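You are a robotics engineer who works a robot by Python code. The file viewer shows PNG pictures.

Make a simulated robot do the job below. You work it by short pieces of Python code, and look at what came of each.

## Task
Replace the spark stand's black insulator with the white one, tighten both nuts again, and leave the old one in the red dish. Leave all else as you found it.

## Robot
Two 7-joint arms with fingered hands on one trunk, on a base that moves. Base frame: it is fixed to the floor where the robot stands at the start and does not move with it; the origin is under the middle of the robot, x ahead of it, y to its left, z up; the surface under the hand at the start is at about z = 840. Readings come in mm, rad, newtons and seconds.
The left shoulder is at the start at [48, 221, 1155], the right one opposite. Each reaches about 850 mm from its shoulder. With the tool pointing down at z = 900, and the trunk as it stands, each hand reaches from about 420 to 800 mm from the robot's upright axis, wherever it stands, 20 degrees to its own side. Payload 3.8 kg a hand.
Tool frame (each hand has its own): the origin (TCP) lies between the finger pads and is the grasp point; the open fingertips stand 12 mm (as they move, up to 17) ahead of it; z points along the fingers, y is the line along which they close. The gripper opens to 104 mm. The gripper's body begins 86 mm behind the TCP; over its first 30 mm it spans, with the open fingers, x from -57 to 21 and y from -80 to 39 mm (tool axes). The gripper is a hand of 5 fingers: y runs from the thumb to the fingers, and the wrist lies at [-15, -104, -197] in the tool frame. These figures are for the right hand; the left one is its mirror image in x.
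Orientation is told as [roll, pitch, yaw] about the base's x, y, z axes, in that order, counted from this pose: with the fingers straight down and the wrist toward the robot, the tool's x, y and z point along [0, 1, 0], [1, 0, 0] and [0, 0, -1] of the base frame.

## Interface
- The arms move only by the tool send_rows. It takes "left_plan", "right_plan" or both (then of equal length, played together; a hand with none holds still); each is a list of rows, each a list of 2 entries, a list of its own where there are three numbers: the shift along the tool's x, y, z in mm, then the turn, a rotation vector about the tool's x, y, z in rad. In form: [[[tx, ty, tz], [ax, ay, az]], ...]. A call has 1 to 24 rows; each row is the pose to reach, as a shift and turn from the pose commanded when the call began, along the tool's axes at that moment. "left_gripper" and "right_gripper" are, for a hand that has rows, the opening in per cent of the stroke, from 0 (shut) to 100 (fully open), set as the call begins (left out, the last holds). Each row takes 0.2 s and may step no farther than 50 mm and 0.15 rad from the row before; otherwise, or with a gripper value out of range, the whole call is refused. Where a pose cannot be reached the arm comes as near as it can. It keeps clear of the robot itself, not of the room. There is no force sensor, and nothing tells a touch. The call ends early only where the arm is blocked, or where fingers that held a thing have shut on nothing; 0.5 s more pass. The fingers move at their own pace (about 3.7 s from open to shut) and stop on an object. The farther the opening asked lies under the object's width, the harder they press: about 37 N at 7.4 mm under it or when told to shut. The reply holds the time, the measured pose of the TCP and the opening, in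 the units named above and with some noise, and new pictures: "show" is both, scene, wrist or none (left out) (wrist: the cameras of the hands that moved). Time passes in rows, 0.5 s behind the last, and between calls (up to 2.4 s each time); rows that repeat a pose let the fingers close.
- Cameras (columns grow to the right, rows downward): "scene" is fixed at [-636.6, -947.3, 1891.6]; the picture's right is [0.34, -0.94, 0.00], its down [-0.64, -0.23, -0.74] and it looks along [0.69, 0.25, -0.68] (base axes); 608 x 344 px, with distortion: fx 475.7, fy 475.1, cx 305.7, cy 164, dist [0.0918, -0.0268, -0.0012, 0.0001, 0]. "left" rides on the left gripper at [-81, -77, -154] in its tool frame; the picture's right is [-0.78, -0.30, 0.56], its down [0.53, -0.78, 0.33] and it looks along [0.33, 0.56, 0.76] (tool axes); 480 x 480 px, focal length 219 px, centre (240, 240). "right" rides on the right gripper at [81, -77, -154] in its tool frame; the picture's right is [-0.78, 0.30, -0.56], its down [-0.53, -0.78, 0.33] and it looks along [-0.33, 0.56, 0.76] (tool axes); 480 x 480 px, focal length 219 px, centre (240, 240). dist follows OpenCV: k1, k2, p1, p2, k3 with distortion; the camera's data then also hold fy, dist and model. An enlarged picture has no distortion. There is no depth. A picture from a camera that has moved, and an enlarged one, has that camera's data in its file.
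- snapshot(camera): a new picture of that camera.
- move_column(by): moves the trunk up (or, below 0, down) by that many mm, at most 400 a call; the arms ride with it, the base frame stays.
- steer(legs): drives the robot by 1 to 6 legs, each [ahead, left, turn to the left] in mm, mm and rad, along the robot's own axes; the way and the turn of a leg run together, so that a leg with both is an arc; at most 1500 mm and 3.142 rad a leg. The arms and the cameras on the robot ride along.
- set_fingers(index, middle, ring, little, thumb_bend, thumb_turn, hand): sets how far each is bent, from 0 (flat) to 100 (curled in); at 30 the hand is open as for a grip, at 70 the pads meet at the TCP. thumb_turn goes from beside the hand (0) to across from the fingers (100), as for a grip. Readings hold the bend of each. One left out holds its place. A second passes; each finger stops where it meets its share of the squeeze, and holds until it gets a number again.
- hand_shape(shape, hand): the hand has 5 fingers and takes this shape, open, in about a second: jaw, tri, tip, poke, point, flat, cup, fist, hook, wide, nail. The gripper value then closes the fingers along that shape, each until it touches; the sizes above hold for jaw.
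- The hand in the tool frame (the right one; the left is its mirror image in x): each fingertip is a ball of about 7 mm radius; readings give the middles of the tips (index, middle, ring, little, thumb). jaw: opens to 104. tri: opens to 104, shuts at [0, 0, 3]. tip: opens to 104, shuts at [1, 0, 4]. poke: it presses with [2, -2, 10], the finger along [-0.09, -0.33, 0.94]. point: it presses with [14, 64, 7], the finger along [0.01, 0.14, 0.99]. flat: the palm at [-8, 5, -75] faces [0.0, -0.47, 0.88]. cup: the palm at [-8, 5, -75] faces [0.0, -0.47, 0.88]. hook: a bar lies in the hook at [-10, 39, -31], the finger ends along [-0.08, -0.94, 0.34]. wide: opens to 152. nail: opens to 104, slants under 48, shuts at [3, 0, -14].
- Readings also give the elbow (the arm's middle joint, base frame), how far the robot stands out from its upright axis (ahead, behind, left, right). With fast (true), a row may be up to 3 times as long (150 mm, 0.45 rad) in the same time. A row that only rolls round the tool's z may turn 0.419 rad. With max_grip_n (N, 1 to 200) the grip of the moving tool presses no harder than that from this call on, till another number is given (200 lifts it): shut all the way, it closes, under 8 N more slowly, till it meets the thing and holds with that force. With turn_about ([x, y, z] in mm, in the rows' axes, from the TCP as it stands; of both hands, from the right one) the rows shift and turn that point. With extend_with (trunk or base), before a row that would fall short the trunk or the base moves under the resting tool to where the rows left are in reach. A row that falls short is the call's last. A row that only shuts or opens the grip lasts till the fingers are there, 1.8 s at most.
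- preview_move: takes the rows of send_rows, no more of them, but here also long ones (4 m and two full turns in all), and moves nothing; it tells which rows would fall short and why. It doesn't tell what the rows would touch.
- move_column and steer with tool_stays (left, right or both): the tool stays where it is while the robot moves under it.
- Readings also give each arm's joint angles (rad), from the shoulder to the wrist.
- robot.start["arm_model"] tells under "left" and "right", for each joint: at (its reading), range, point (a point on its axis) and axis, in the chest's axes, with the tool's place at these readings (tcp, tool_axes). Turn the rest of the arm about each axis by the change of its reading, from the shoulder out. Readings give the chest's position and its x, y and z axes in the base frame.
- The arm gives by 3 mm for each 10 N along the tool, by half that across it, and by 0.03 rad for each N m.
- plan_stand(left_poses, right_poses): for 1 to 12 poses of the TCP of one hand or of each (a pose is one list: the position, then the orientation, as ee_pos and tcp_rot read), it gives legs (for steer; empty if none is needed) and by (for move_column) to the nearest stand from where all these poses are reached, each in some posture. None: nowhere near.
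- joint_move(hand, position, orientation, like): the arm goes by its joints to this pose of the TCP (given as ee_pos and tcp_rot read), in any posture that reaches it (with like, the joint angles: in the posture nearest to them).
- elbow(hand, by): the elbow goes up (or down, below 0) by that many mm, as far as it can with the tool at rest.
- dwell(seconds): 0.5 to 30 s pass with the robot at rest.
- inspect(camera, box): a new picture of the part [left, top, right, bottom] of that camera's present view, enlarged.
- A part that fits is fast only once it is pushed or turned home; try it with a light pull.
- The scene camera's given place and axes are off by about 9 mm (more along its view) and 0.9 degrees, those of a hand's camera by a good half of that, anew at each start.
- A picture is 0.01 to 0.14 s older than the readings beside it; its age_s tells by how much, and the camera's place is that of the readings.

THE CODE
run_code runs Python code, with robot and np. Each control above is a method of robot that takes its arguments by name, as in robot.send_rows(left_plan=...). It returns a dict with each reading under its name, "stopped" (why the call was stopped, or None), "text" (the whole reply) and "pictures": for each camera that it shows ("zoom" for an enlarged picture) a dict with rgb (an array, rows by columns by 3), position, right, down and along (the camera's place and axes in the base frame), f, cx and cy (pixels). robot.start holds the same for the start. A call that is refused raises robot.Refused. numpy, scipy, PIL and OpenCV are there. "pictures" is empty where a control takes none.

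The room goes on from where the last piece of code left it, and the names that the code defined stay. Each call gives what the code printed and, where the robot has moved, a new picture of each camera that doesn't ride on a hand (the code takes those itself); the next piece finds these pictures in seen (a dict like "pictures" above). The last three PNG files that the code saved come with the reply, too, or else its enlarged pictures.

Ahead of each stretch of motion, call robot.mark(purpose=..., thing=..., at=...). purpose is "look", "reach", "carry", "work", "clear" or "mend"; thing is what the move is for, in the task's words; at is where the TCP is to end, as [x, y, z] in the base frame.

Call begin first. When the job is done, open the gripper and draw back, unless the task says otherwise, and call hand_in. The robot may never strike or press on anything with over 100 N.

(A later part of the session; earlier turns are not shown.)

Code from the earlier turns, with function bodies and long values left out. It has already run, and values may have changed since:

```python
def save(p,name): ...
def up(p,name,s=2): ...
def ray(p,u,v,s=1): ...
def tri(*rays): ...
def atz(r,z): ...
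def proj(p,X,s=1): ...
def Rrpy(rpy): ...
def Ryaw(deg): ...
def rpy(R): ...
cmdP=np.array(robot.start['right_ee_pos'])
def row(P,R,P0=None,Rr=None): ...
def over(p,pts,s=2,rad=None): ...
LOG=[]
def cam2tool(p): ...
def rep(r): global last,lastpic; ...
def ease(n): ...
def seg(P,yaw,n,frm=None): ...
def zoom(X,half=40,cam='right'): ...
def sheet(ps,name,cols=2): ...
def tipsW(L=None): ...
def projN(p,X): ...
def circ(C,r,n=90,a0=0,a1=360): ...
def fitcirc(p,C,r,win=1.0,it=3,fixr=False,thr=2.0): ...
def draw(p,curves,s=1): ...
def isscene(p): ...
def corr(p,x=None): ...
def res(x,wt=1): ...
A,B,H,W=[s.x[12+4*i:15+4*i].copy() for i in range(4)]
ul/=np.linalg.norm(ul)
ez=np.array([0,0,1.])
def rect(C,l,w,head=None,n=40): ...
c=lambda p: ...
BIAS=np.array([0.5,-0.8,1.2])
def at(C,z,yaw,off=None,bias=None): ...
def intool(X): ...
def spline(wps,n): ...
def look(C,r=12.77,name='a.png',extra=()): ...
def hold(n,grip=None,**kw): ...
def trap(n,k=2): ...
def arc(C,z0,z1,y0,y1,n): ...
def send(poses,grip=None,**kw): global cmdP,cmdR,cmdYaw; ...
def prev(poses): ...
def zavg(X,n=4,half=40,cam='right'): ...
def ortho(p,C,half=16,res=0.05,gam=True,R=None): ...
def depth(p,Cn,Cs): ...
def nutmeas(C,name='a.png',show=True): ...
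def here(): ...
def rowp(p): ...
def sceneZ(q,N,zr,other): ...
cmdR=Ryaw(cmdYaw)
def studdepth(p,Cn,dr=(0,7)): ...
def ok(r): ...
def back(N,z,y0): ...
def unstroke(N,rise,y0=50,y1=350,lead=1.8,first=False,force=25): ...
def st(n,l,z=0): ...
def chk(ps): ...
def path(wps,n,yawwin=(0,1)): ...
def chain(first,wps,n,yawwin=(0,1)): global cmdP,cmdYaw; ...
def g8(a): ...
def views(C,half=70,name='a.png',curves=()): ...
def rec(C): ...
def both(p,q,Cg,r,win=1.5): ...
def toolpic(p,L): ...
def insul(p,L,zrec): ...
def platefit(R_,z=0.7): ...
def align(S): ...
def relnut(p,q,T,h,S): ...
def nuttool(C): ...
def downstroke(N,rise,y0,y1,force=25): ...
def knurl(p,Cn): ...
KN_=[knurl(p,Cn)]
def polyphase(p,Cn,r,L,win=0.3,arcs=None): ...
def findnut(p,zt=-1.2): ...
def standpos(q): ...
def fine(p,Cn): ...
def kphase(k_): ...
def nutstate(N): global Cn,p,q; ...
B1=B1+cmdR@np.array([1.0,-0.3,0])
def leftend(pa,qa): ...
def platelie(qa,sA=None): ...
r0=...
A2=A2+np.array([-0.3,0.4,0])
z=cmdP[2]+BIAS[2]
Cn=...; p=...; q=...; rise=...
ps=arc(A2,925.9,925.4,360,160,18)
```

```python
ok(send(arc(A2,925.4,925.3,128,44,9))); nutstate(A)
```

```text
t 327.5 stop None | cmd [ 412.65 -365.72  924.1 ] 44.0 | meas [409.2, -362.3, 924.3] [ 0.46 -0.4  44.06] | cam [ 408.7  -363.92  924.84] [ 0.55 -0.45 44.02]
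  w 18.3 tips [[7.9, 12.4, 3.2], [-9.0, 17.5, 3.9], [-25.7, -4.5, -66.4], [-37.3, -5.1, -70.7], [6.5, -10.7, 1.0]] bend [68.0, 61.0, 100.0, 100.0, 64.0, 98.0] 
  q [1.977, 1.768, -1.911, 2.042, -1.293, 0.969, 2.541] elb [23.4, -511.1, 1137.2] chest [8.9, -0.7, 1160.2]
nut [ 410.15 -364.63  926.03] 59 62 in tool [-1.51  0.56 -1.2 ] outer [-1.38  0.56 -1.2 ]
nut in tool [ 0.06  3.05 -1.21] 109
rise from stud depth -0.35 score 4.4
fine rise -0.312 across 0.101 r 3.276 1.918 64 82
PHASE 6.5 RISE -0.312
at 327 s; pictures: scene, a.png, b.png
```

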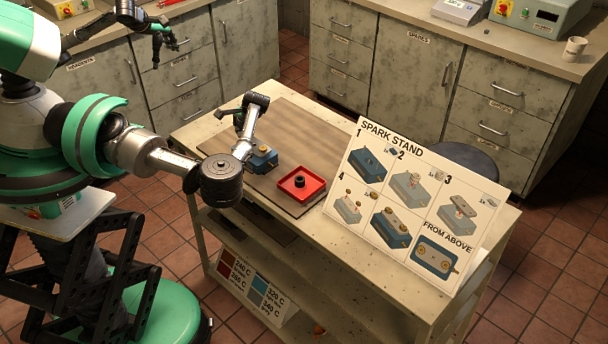

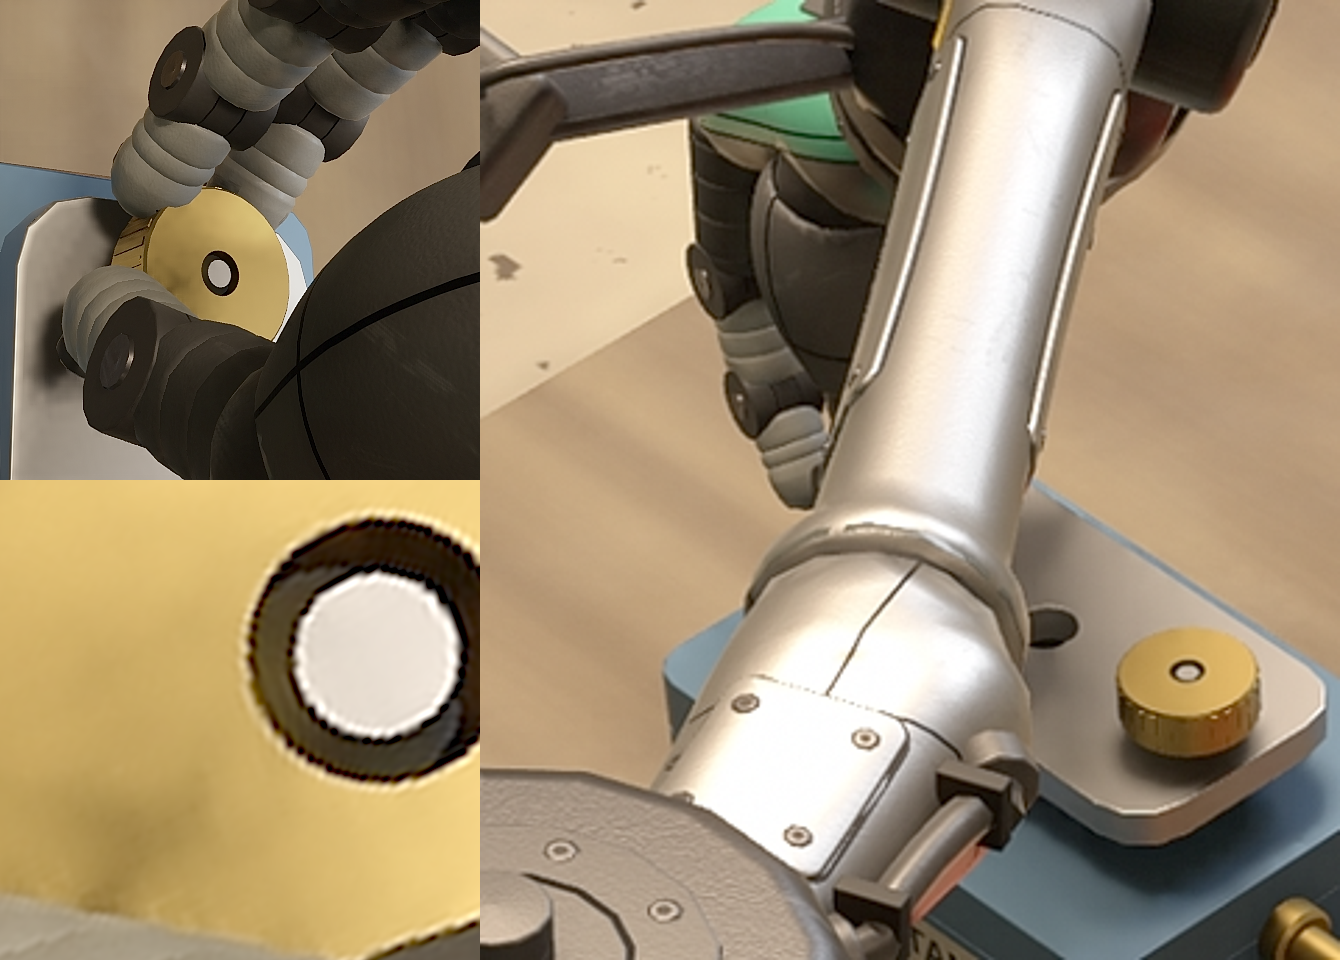

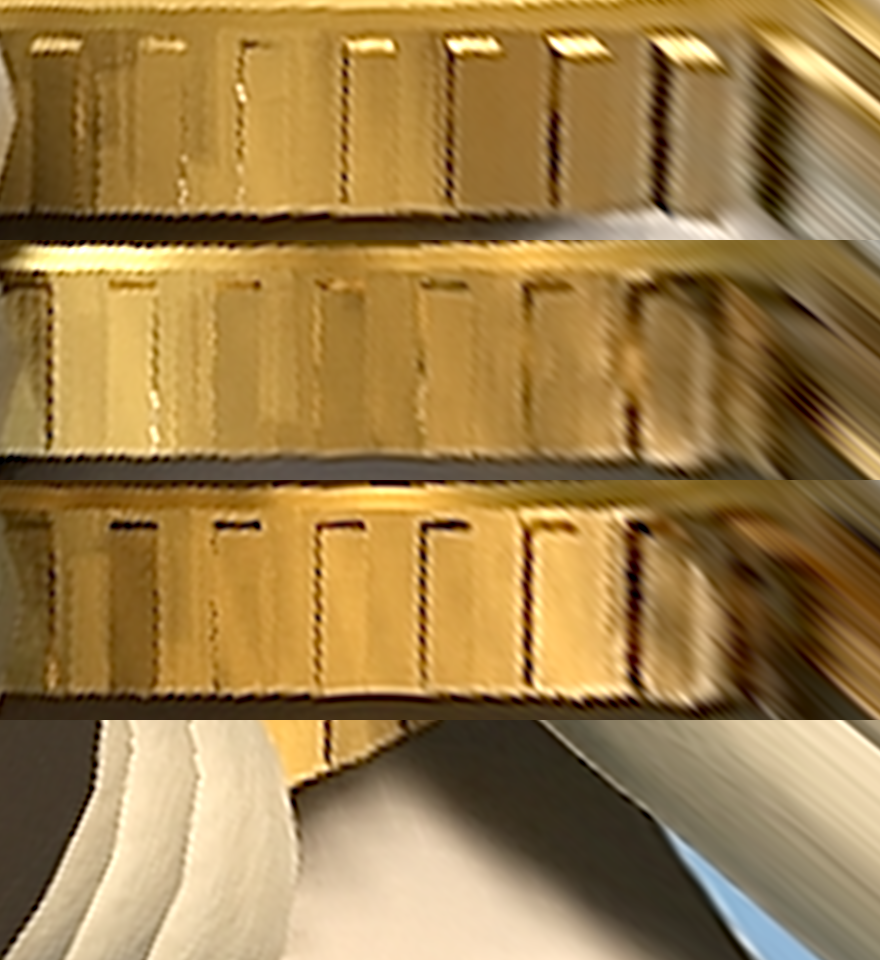

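```python
L=LOG[-1]; Cn,r,n=fitcirc(p,L['Pc']+L['Rc']@np.array([-5.05,2.3,-1.2]),3.35,0.4,it=1,fixr=True); print(intool(Cn),n); fine(p,Cn); KN_[-1]=knurl(p,Cn)
ok(hold(1,grip=37)); nutstate(A)
```

```text
[-5.04  2.29 -1.2 ] 120
rise from stud depth -0.23 score 111.1
fine rise -0.234 across 0.005 r 3.331 2.028 120 120
t 329.0 stop None | cmd [ 412.65 -365.72  924.1 ] 44.0 | meas [411.1, -367.7, 923.9] [ 0.29 -0.4  43.89] | cam [ 411.   -368.45  925.56] [ 0.21 -0.34 43.89]
  w 38.0 tips [[8.3, 25.8, 4.2], [-9.2, 27.3, 3.6], [-25.5, -7.0, -56.2], [-36.9, -8.5, -63.3], [1.4, -27.5, 3.6]] bend [55.0, 55.0, 96.0, 97.0, 55.0, 100.0] 
  q [1.977, 1.765, -1.909, 2.032, -1.293, 0.97, 2.538] elb [23.6, -513.3, 1136.8] chest [8.4, 0.2, 1159.2]
nut [ 413.86 -366.48  926.76] 102 120 in tool [-0.56  3.43 -1.19] outer [-0.67  3.41 -1.19]
nut in tool [-0.56  3.43 -1.19] 224
rise from stud depth -0.11 score 50.7
fine rise -0.082 across -0.0 r 3.344 2.015 120 120
PHASE 6.6 RISE -0.082
at 329 s; pictures: scene, a.png, b.png
```

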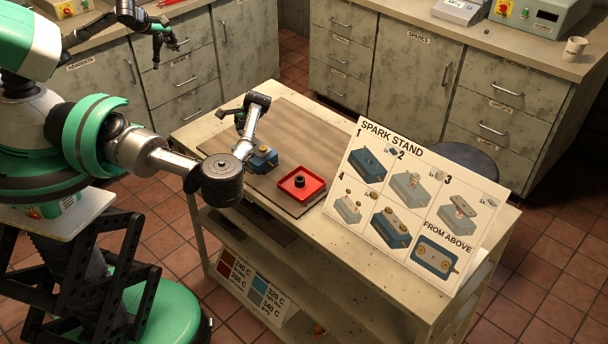

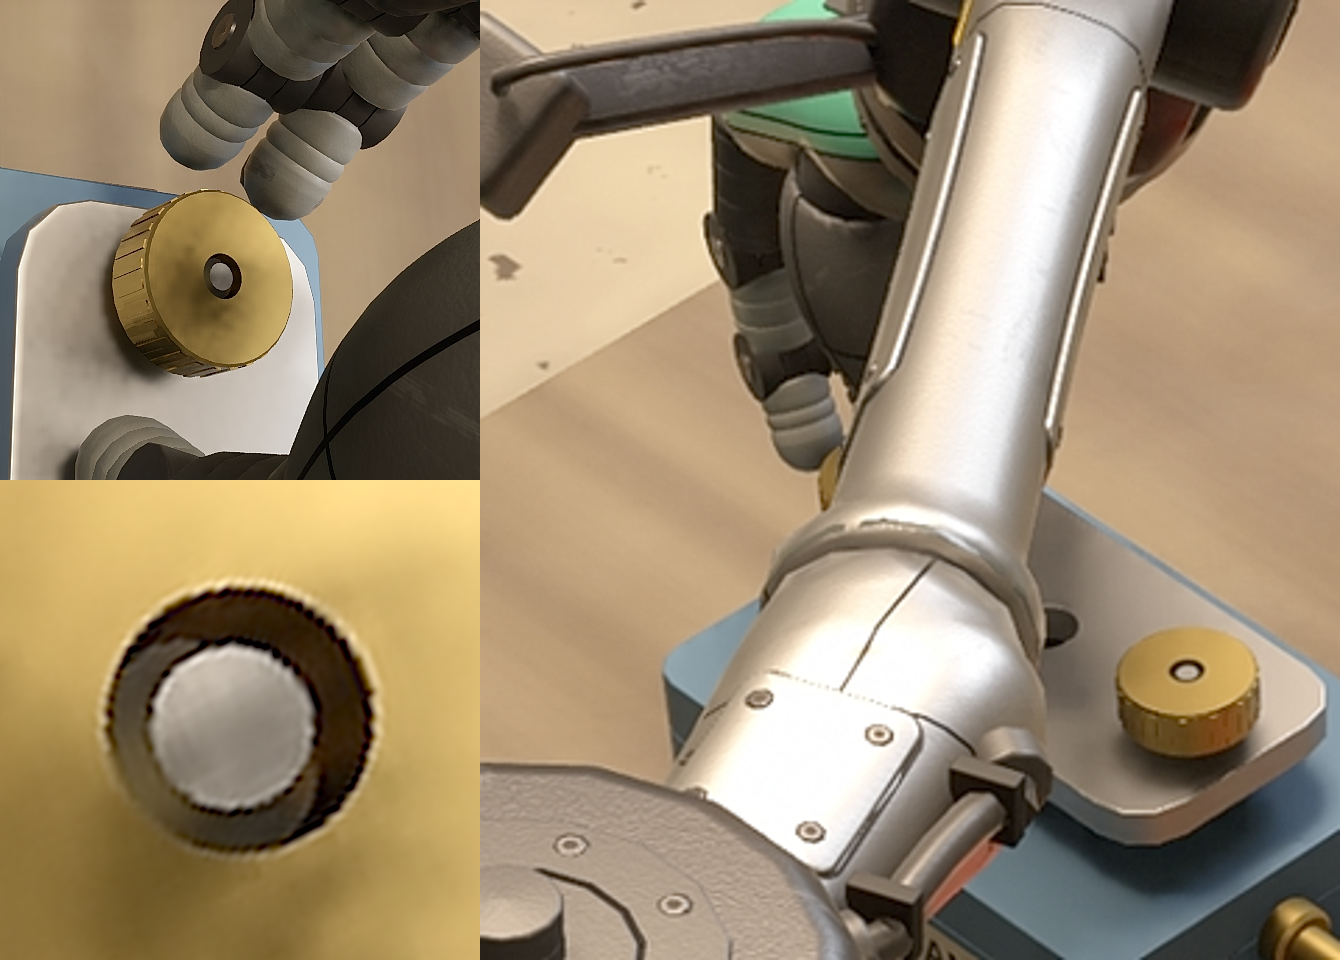

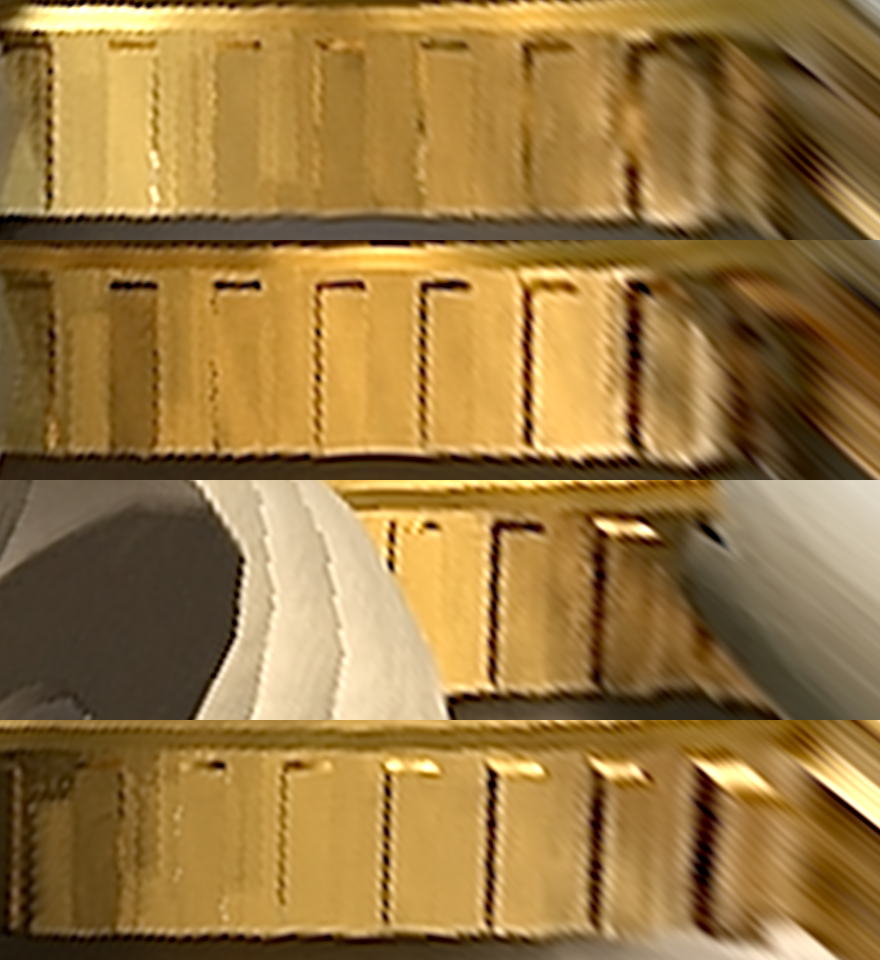

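```python
A2=A2+cmdR@np.array([-0.3,0.6,0])
back(A2,926.2,200); nutstate(A)
```

```text
every row is in reach
t 332.1 stop None | cmd [ 416.03 -362.89  925.  ] 200.0 | meas [415.4, -363.7, 925.1] [   0.17    0.11 -160.14] | cam [ 415.88 -365.25  925.34] [   0.11    0.08 -160.15]
  w 38.1 tips [[8.6, 26.4, 4.6], [-9.2, 27.3, 3.6], [-24.7, -7.0, -55.5], [-37.4, -8.5, -61.6], [0.1, -27.3, 2.8]] bend [55.0, 55.0, 95.0, 96.0, 55.0, 100.0] 
  q [1.965, 1.031, -2.0, 1.627, -1.312, 1.991, 0.222] elb [219.6, -459.7, 1187.5] chest [8.6, 0.6, 1160.7]
nut [ 415.04 -367.46  926.54] 87 119 in tool [ 1.8   1.53 -1.2 ] outer [ 1.84  1.69 -1.2 ]
nut in tool [ 1.8   1.53 -1.2 ] 204
rise from stud depth -0.15 score 11.5
fine rise -0.095 across -0.007 r 3.346 1.992 120 120
PHASE 8.4 RISE -0.095
at 332 s; pictures: scene, a.png, b.png
```

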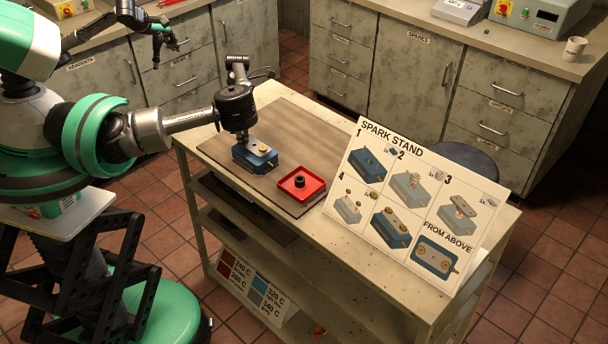

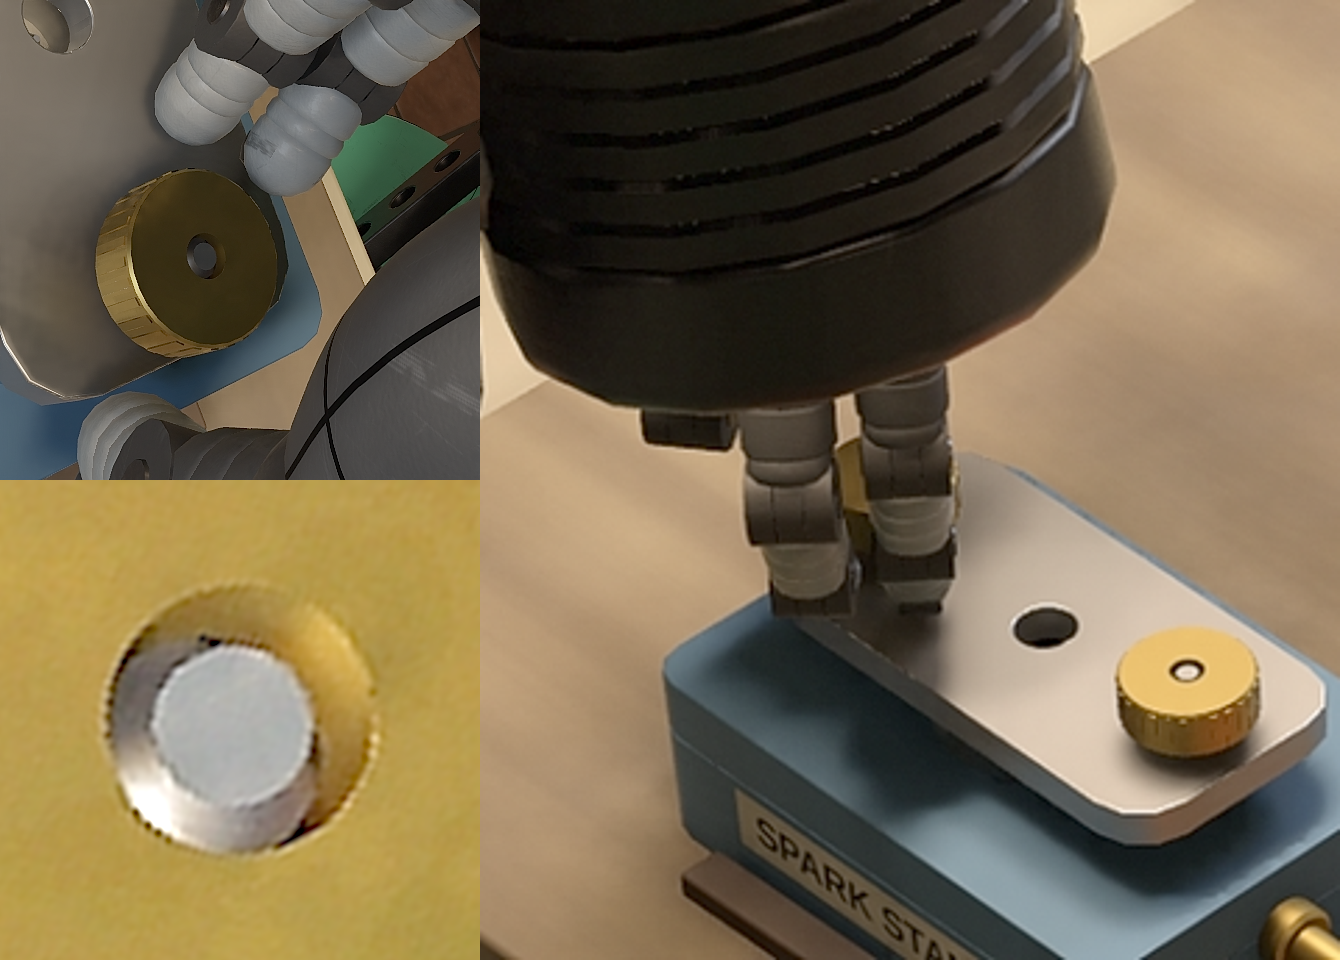

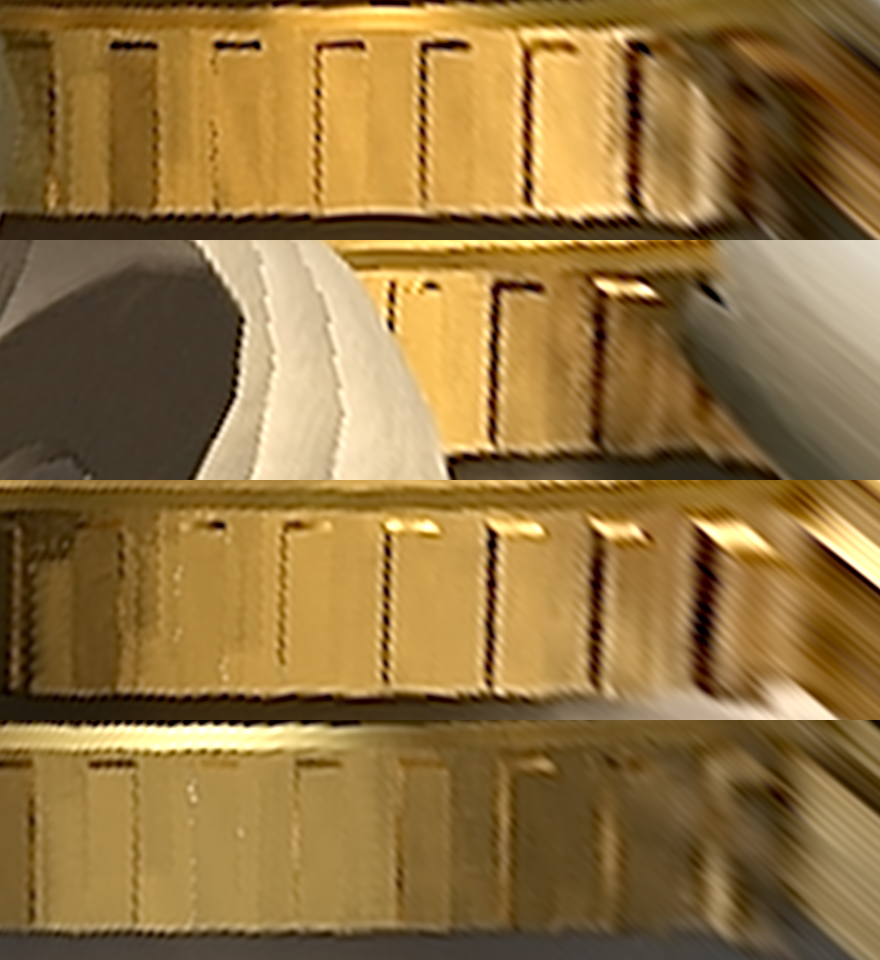

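```python
def findnut(p,zt=-1.2):
    L=LOG[-1]; best=None
    for dx in (-6,-4.5,-3,-1.5,0,1.5,3,4.5,6):
        for dy in (-0.5,1,2.5,4):
            Cg=L['Pc']+L['Rc']@np.array([dx,dy,zt]); C_,r,n=fitcirc(p,Cg,12.77,1.2,fixr=True); C2,r,n2=fitcirc(p,C_,3.35,0.45,it=1,fixr=True)
            if best is None or n+n2>best[1]: best=(C2,n+n2)
    print('nut in tool',intool(best[0]),best[1]); return best[0]
A2=A2+cmdR@np.array([0.9,-0.45,0])
ok(send([at(A2,926.2,200)]*5,grip=16,max_grip_n=28)); nutstate(A)
ok(send(arc(A2,926.2,926.2,200,168,5))); nutstate(A)
```

```text
t 334.2 stop None | cmd [ 416.76 -363.58  925.  ] 200 | meas [415.5, -364.3, 925.1] [  -0.11    0.17 -160.31] | cam [ 413.8  -365.06  925.78] [  -0.16    0.04 -160.35]
  w 19.1 tips [[9.2, 17.3, 4.6], [-9.0, 16.5, 3.8], [-24.6, -4.9, -64.7], [-36.6, -5.0, -71.1], [0.3, -17.4, 3.4]] bend [63.0, 63.0, 100.0, 100.0, 63.0, 100.0] 
  q [1.963, 1.031, -2.0, 1.62, -1.311, 1.991, 0.216] elb [219.6, -459.7, 1187.5] chest [8.5, 0.4, 1160.7]
nut [ 412.71 -365.72  926.97] 76 117 in tool [ 0.25  1.25 -1.2 ] outer [ 0.08  1.15 -1.2 ]
nut in tool [ 0.26  1.24 -1.21] 193
rise from stud depth -0.27 score 10.8
fine rise -0.229 across -0.02 r 3.352 1.999 118 120
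PHASE 7.8 RISE -0.229
t 335.7 stop None | cmd [ 417.05 -364.61  925.  ] 168.0 | meas [415.2, -366.7, 924.9] [ -0.11   0.11 167.99] | cam [ 415.66 -367.58  925.66] [ -0.05   0.08 168.  ]
  w 18.5 tips [[9.5, 14.8, 3.7], [-8.8, 17.7, 4.1], [-25.4, -5.2, -66.0], [-36.6, -5.0, -71.1], [-5.1, -15.8, 1.9]] bend [64.0, 62.0, 100.0, 100.0, 63.0, 100.0] 
  q [1.932, 1.072, -1.983, 1.484, -1.08, 1.911, 0.613] elb [209.2, -464.6, 1182.5] chest [7.7, -1.0, 1160.7]
nut [ 414.56 -365.92  926.86] 84 120 in tool [-1.39  1.42 -1.2 ] outer [-1.51  1.19 -1.2 ]
nut in tool [-1.39  1.42 -1.2 ] 200
rise from stud depth -0.23 score 11.3
fine rise -0.231 across -0.001 r 3.349 2.007 120 120
PHASE 2.8 RISE -0.231
at 336 s; pictures: scene, a.png, b.png
```

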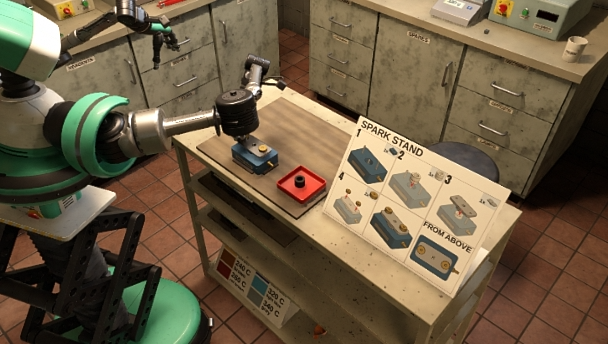

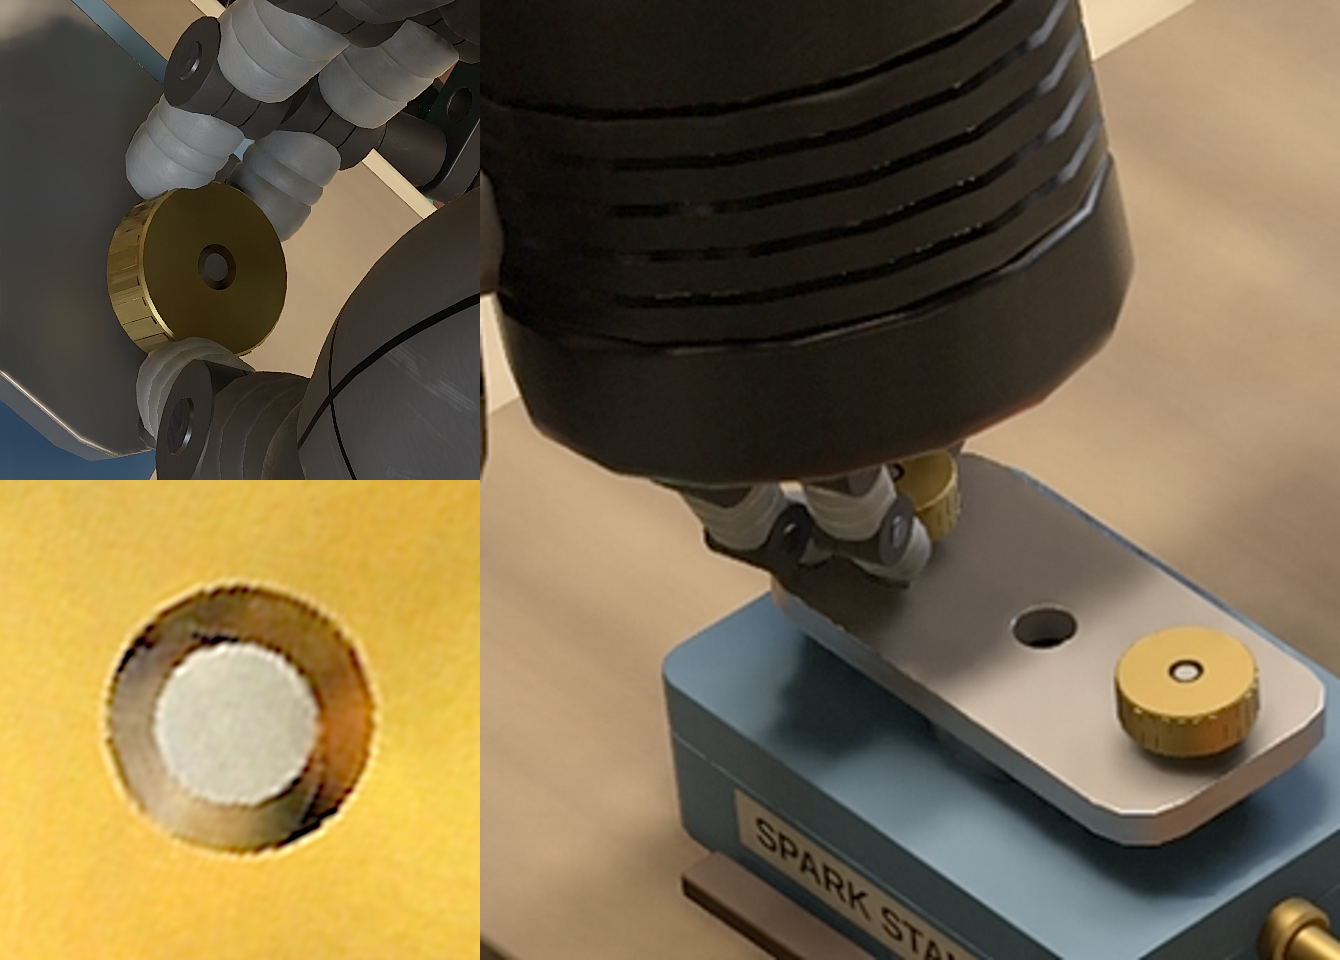

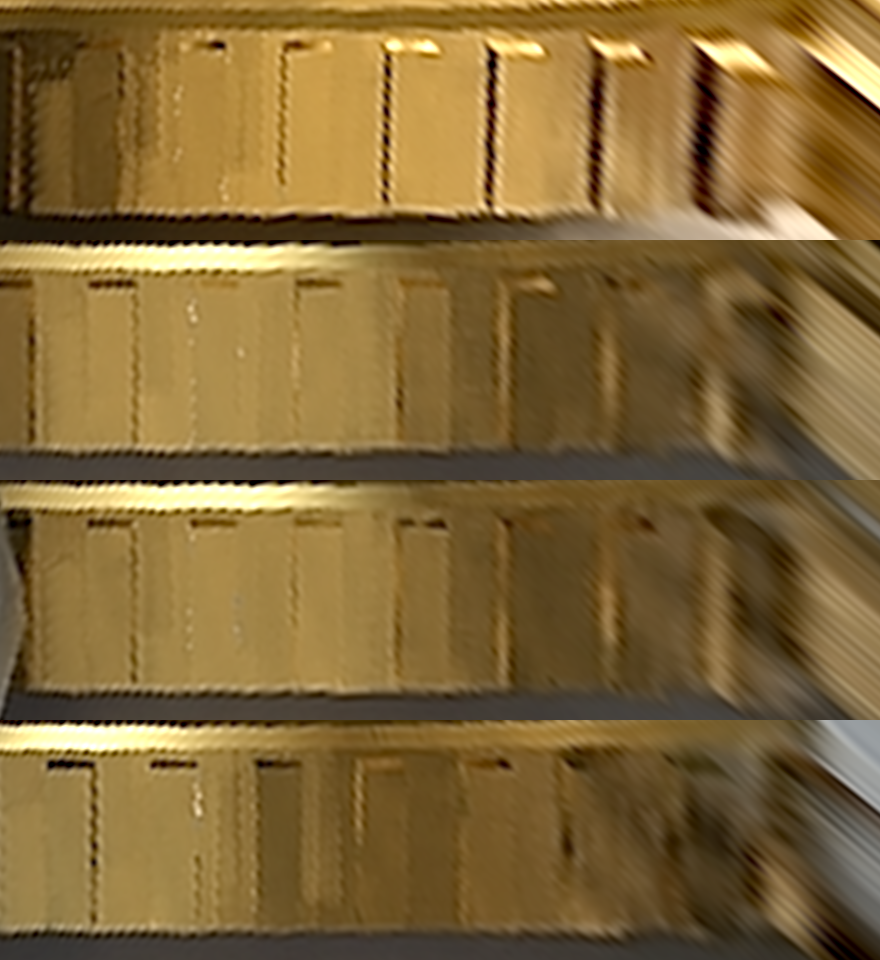

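```python
sA_,sB_=platelie(q,np.array([413.13,-366.55,926.3]))
B2=A2-84*ul; print(B2,B1)
robot.mark(purpose='clear',thing='left nut',at=[float(A2[0]),float(A2[1]),946.])
ok(hold(1,grip=37))
robot.mark(purpose='reach',thing='right nut',at=[float(B2[0]),float(B2[1]),926.])
ps=path([(cmdP+19*ez,170),at((A2+B2)/2,951,190),at(B2,945,210),at(B2,926.2,210)],11)
assert chk(ps) and prev(ps); ok(send(ps)); nutstate(B)
```

```text
A [ 413.13 -366.55  926.3 ] B [ 380.32 -443.44  926.75] 120 centre hole rel. studs n,l 1.33 -0.8 100
[ 382.83 -442.75  926.63] [ 381.76 -442.66  926.63]
t 337.2 stop None | cmd [ 417.05 -364.61  925.  ] 168.0 | meas [414.8, -366.1, 925.1] [ -0.11   0.23 167.76] | cam [ 414.7  -367.    925.63] [ -0.13   0.19 167.88]
  w 38.0 tips [[9.1, 26.4, 4.5], [-9.1, 26.3, 3.8], [-24.6, -6.7, -55.9], [-36.8, -8.1, -61.2], [-1.5, -26.5, 3.4]] bend [55.0, 55.0, 95.0, 97.0, 55.0, 100.0] 
  q [1.932, 1.073, -1.983, 1.485, -1.079, 1.909, 0.616] elb [209.2, -464.6, 1182.5] chest [7.7, 0.3, 1162.9]
rows 11 max step 19.5 0.073
every row is in reach
t 339.8 stop None | cmd [ 383.78 -440.65  925.  ] 210.0 | meas [381.9, -441.3, 924.5] [  -0.23    0.11 -150.  ] | cam [ 381.8  -443.31  925.9 ] [  -0.14    0.07 -150.01]
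  w 37.6 tips [[9.1, 26.4, 4.5], [-9.1, 26.3, 3.8], [-24.6, -6.5, -54.4], [-36.8, -8.1, -61.2], [0.0, -26.0, 2.9]] bend [55.0, 55.0, 95.0, 96.0, 55.0, 100.0] 
  q [2.217, 1.218, -2.276, 1.738, -1.485, 1.969, -0.086] elb [161.3, -488.7, 1197.5] chest [8.3, -0.2, 1160.1]
nut [ 379.32 -443.65  927.1 ] 89 120 in tool [-0.95  2.31 -1.2 ] outer [-1.02  2.4  -1.2 ]
nut in tool [-0.95  2.31 -1.2 ] 210
rise from stud depth 0.05 score 16.9
fine rise 0.076 across -0.019 r 3.369 2.002 119 117
PHASE 10.0 RISE 0.076
at 340 s; pictures: scene, a.png, b.png
```

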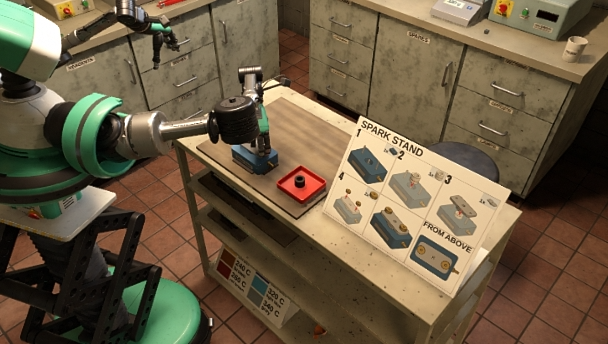

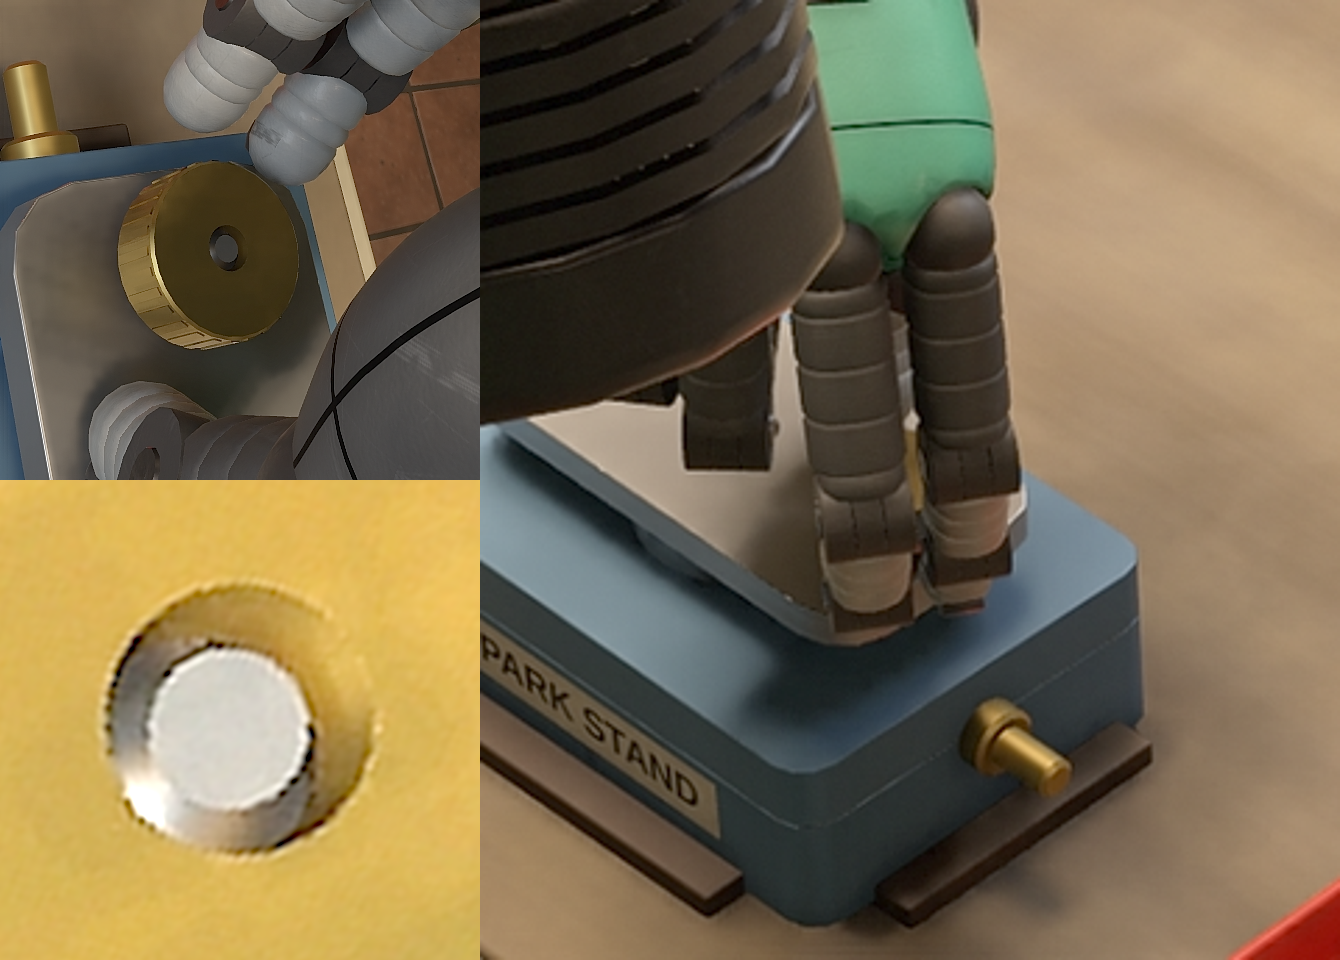

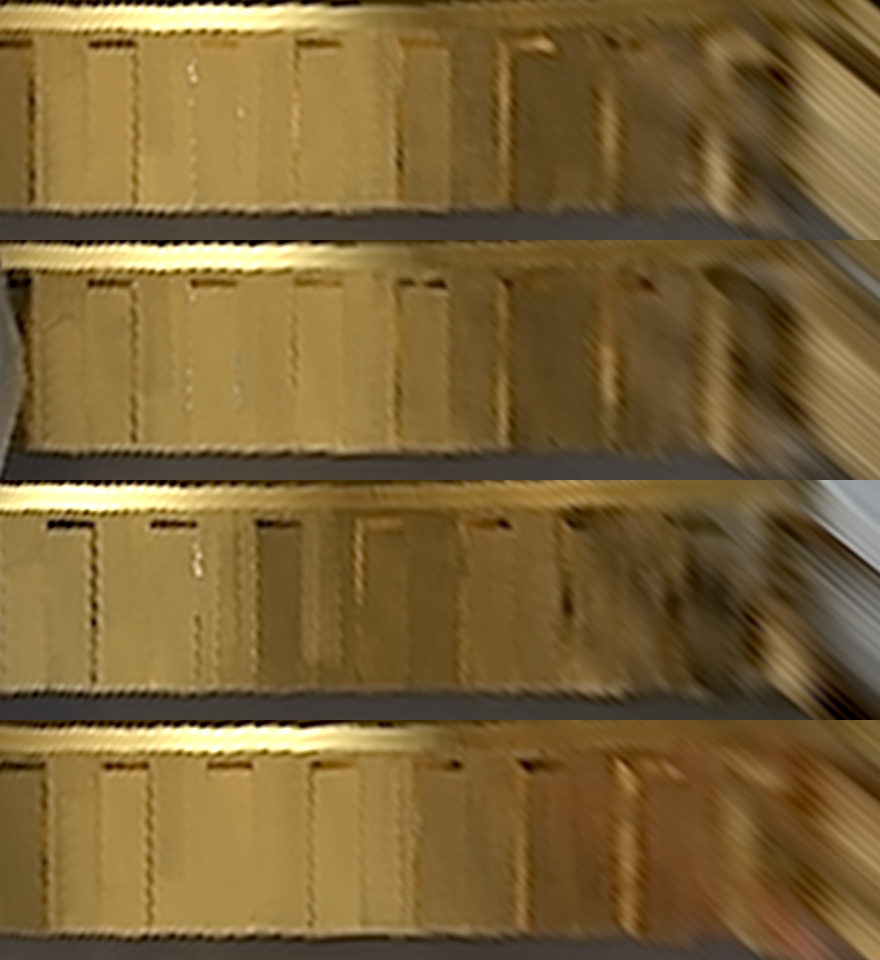

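```python
robot.mark(purpose='work',thing='right nut (tighten)',at=[float(B2[0]),float(B2[1]),926.])
B2=B2+cmdR@np.array([-1.4,0.5,0])
ok(send([at(B2,926.2,210)]*5,grip=16,max_grip_n=28)); d0,ph0=nutstate(B)
ok(send(arc(B2,926.2,926.1,210,152,7))); d1,ph1=nutstate(B)
```

```text
t 341.3 stop None | cmd [ 382.64 -439.69  925.  ] 210 | meas [380.4, -441.0, 926.1] [  -0.23    0.11 -150.11] | cam [ 380.89 -441.36  925.86] [  -0.08    0.19 -150.08]
  w 17.0 tips [[8.5, 16.1, 4.6], [-10.0, 16.2, 4.3], [-24.7, -6.3, -62.2], [-36.1, -7.8, -66.7], [-0.3, -16.1, 1.9]] bend [63.0, 64.0, 99.0, 100.0, 62.0, 100.0] 
  q [2.218, 1.222, -2.276, 1.745, -1.485, 1.972, -0.082] elb [162.5, -490.3, 1195.6] chest [8.2, -0.1, 1160.2]
nut [ 380.03 -442.77  927.06] 65 117 in tool [ 0.79  1.45 -1.2 ] outer [ 0.84  1.38 -1.2 ]
nut in tool [ 0.79  1.45 -1.21] 185
rise from stud depth -0.03 score 13.6
fine rise 0.002 across 0.003 r 3.353 1.989 119 120
PHASE 10.6 RISE 0.002
t 343.1 stop None | cmd [ 383.06 -441.52  924.9 ] 152.0 | meas [381.6, -442.8, 925.4] [  0.    -0.23 152.23] | cam [ 380.43 -444.17  925.6 ] [  0.1   -0.25 152.21]
  w 19.5 tips [[8.8, 15.0, 2.9], [-7.8, 16.6, 3.8], [-24.8, -3.8, -66.4], [-36.9, -6.4, -70.9], [-1.4, -15.7, 2.2]] bend [64.0, 63.0, 100.0, 100.0, 62.0, 100.0] 
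  q [2.138, 1.255, -2.22, 1.445, -1.031, 1.892, 0.637] elb [155.5, -491.0, 1185.1] chest [7.9, -0.1, 1160.4]
nut [ 379.18 -443.35  926.8 ] 81 120 in tool [-0.14  1.49 -1.2 ] outer [-0.29  1.4  -1.2 ]
nut in tool [-0.13  1.49 -1.21] 201
rise from stud depth -0.07 score 12.8
fine rise -0.076 across -0.017 r 3.358 2.001 119 120
PHASE 6.3 RISE -0.076
at 343 s; pictures: scene, a.png, b.png
```

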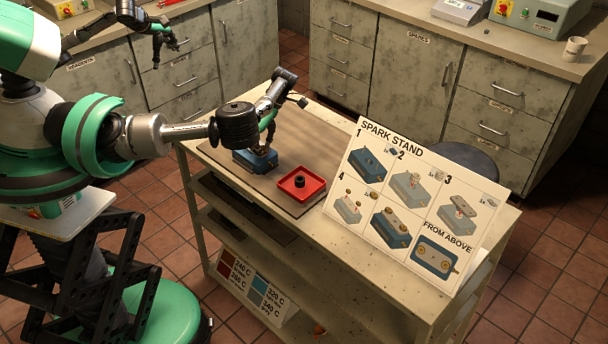

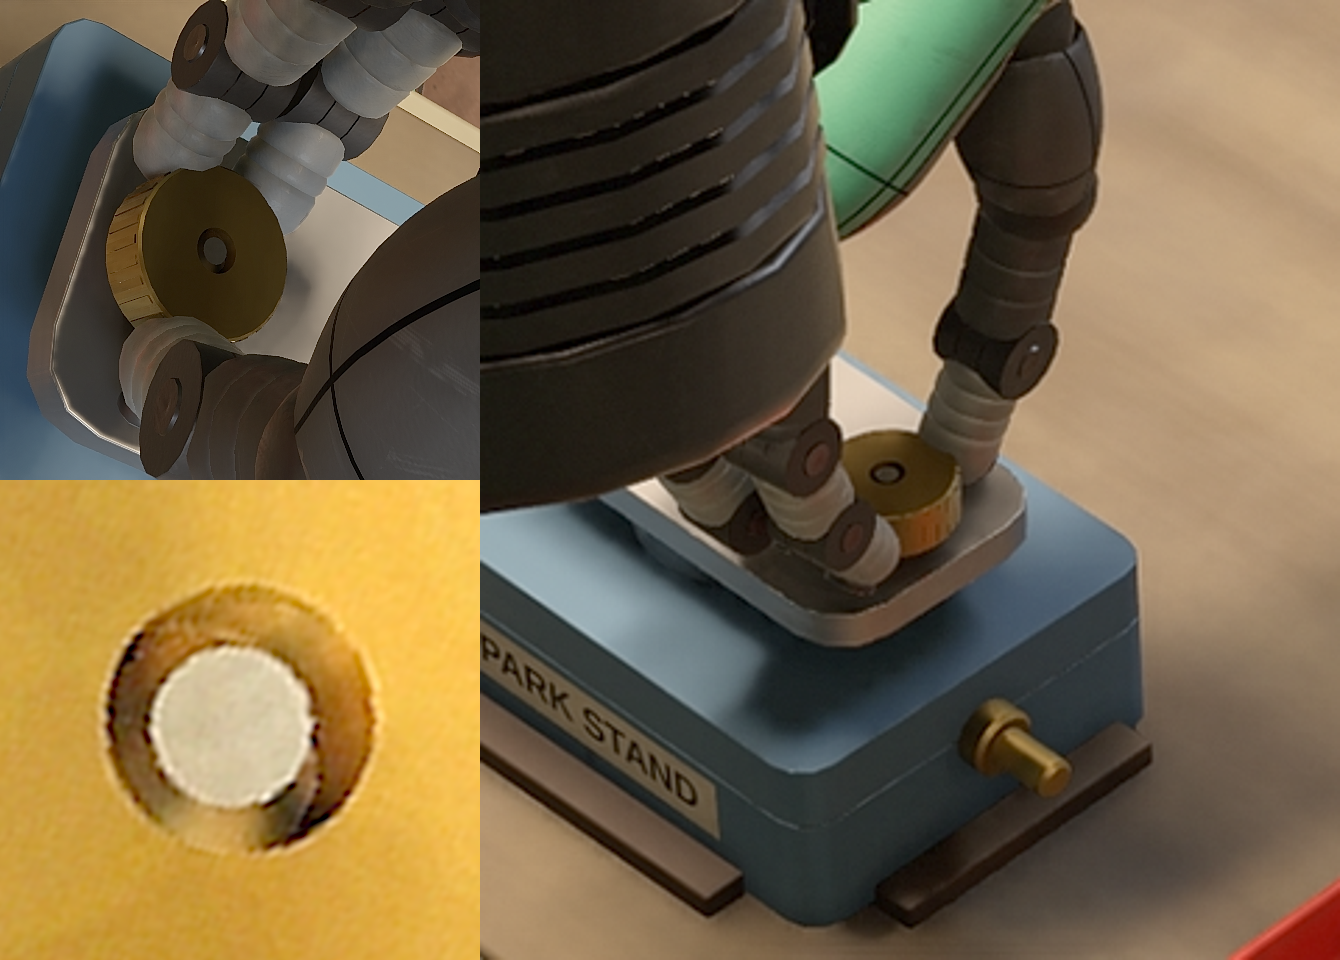

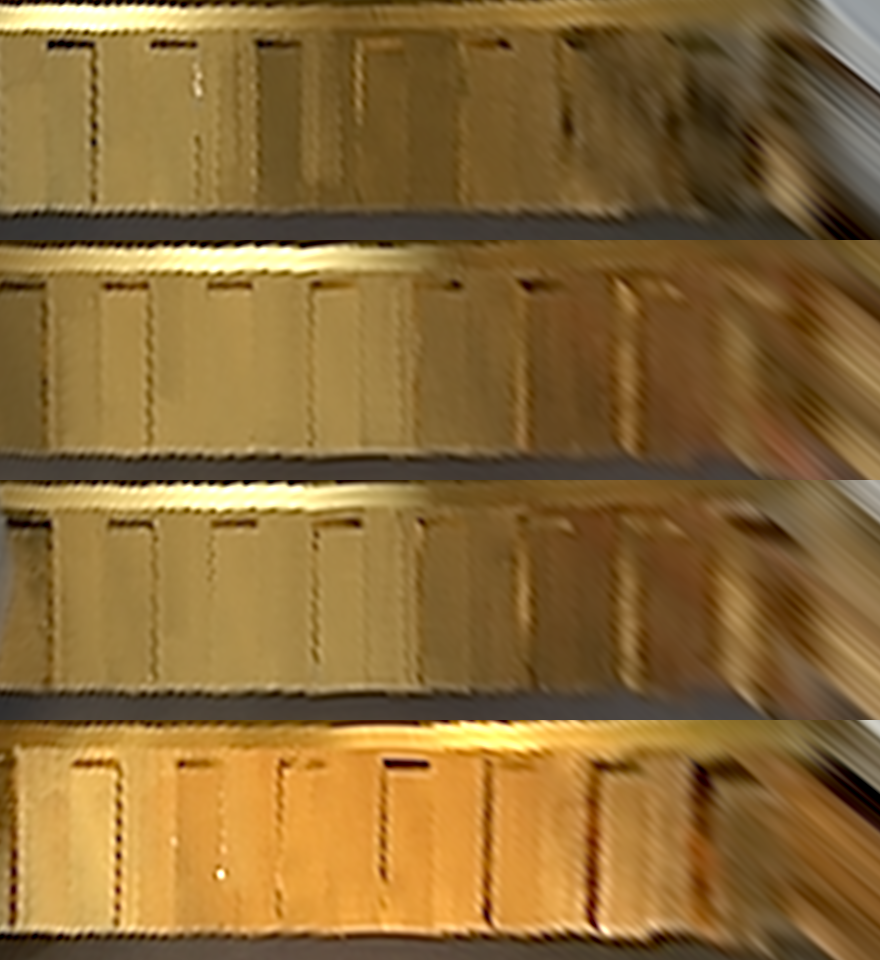

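```python
ok(send(arc(B2,926.1,926.1,152,120,5))); d2,ph2=nutstate(B)
```

```text
t 344.5 stop None | cmd [ 382.5  -442.43  924.9 ] 120.0 | meas [380.0, -444.1, 924.8] [  0.06  -0.17 120.32] | cam [ 380.33 -444.73  925.31] [  0.13  -0.14 120.44]
  w 19.7 tips [[8.8, 15.0, 2.9], [-7.8, 16.6, 3.8], [-24.8, -3.8, -66.4], [-36.9, -6.4, -70.9], [-2.4, -17.1, 1.7]] bend [64.0, 63.0, 100.0, 100.0, 62.0, 100.0] 
  q [2.14, 1.401, -2.169, 1.456, -0.915, 1.737, 1.068] elb [119.0, -505.9, 1172.0] chest [7.9, -0.2, 1160.4]
nut [ 380.02 -443.22  926.5 ] 66 120 in tool [-0.49  1.46 -1.2 ] outer [-0.54  1.19 -1.2 ]
nut in tool [-0.49  1.46 -1.19] 184
rise from stud depth -0.15 score 18.4
fine rise -0.147 across -0.006 r 3.354 1.997 120 116
PHASE 2.4 RISE -0.147
at 345 s; pictures: scene, a.png, b.png
```

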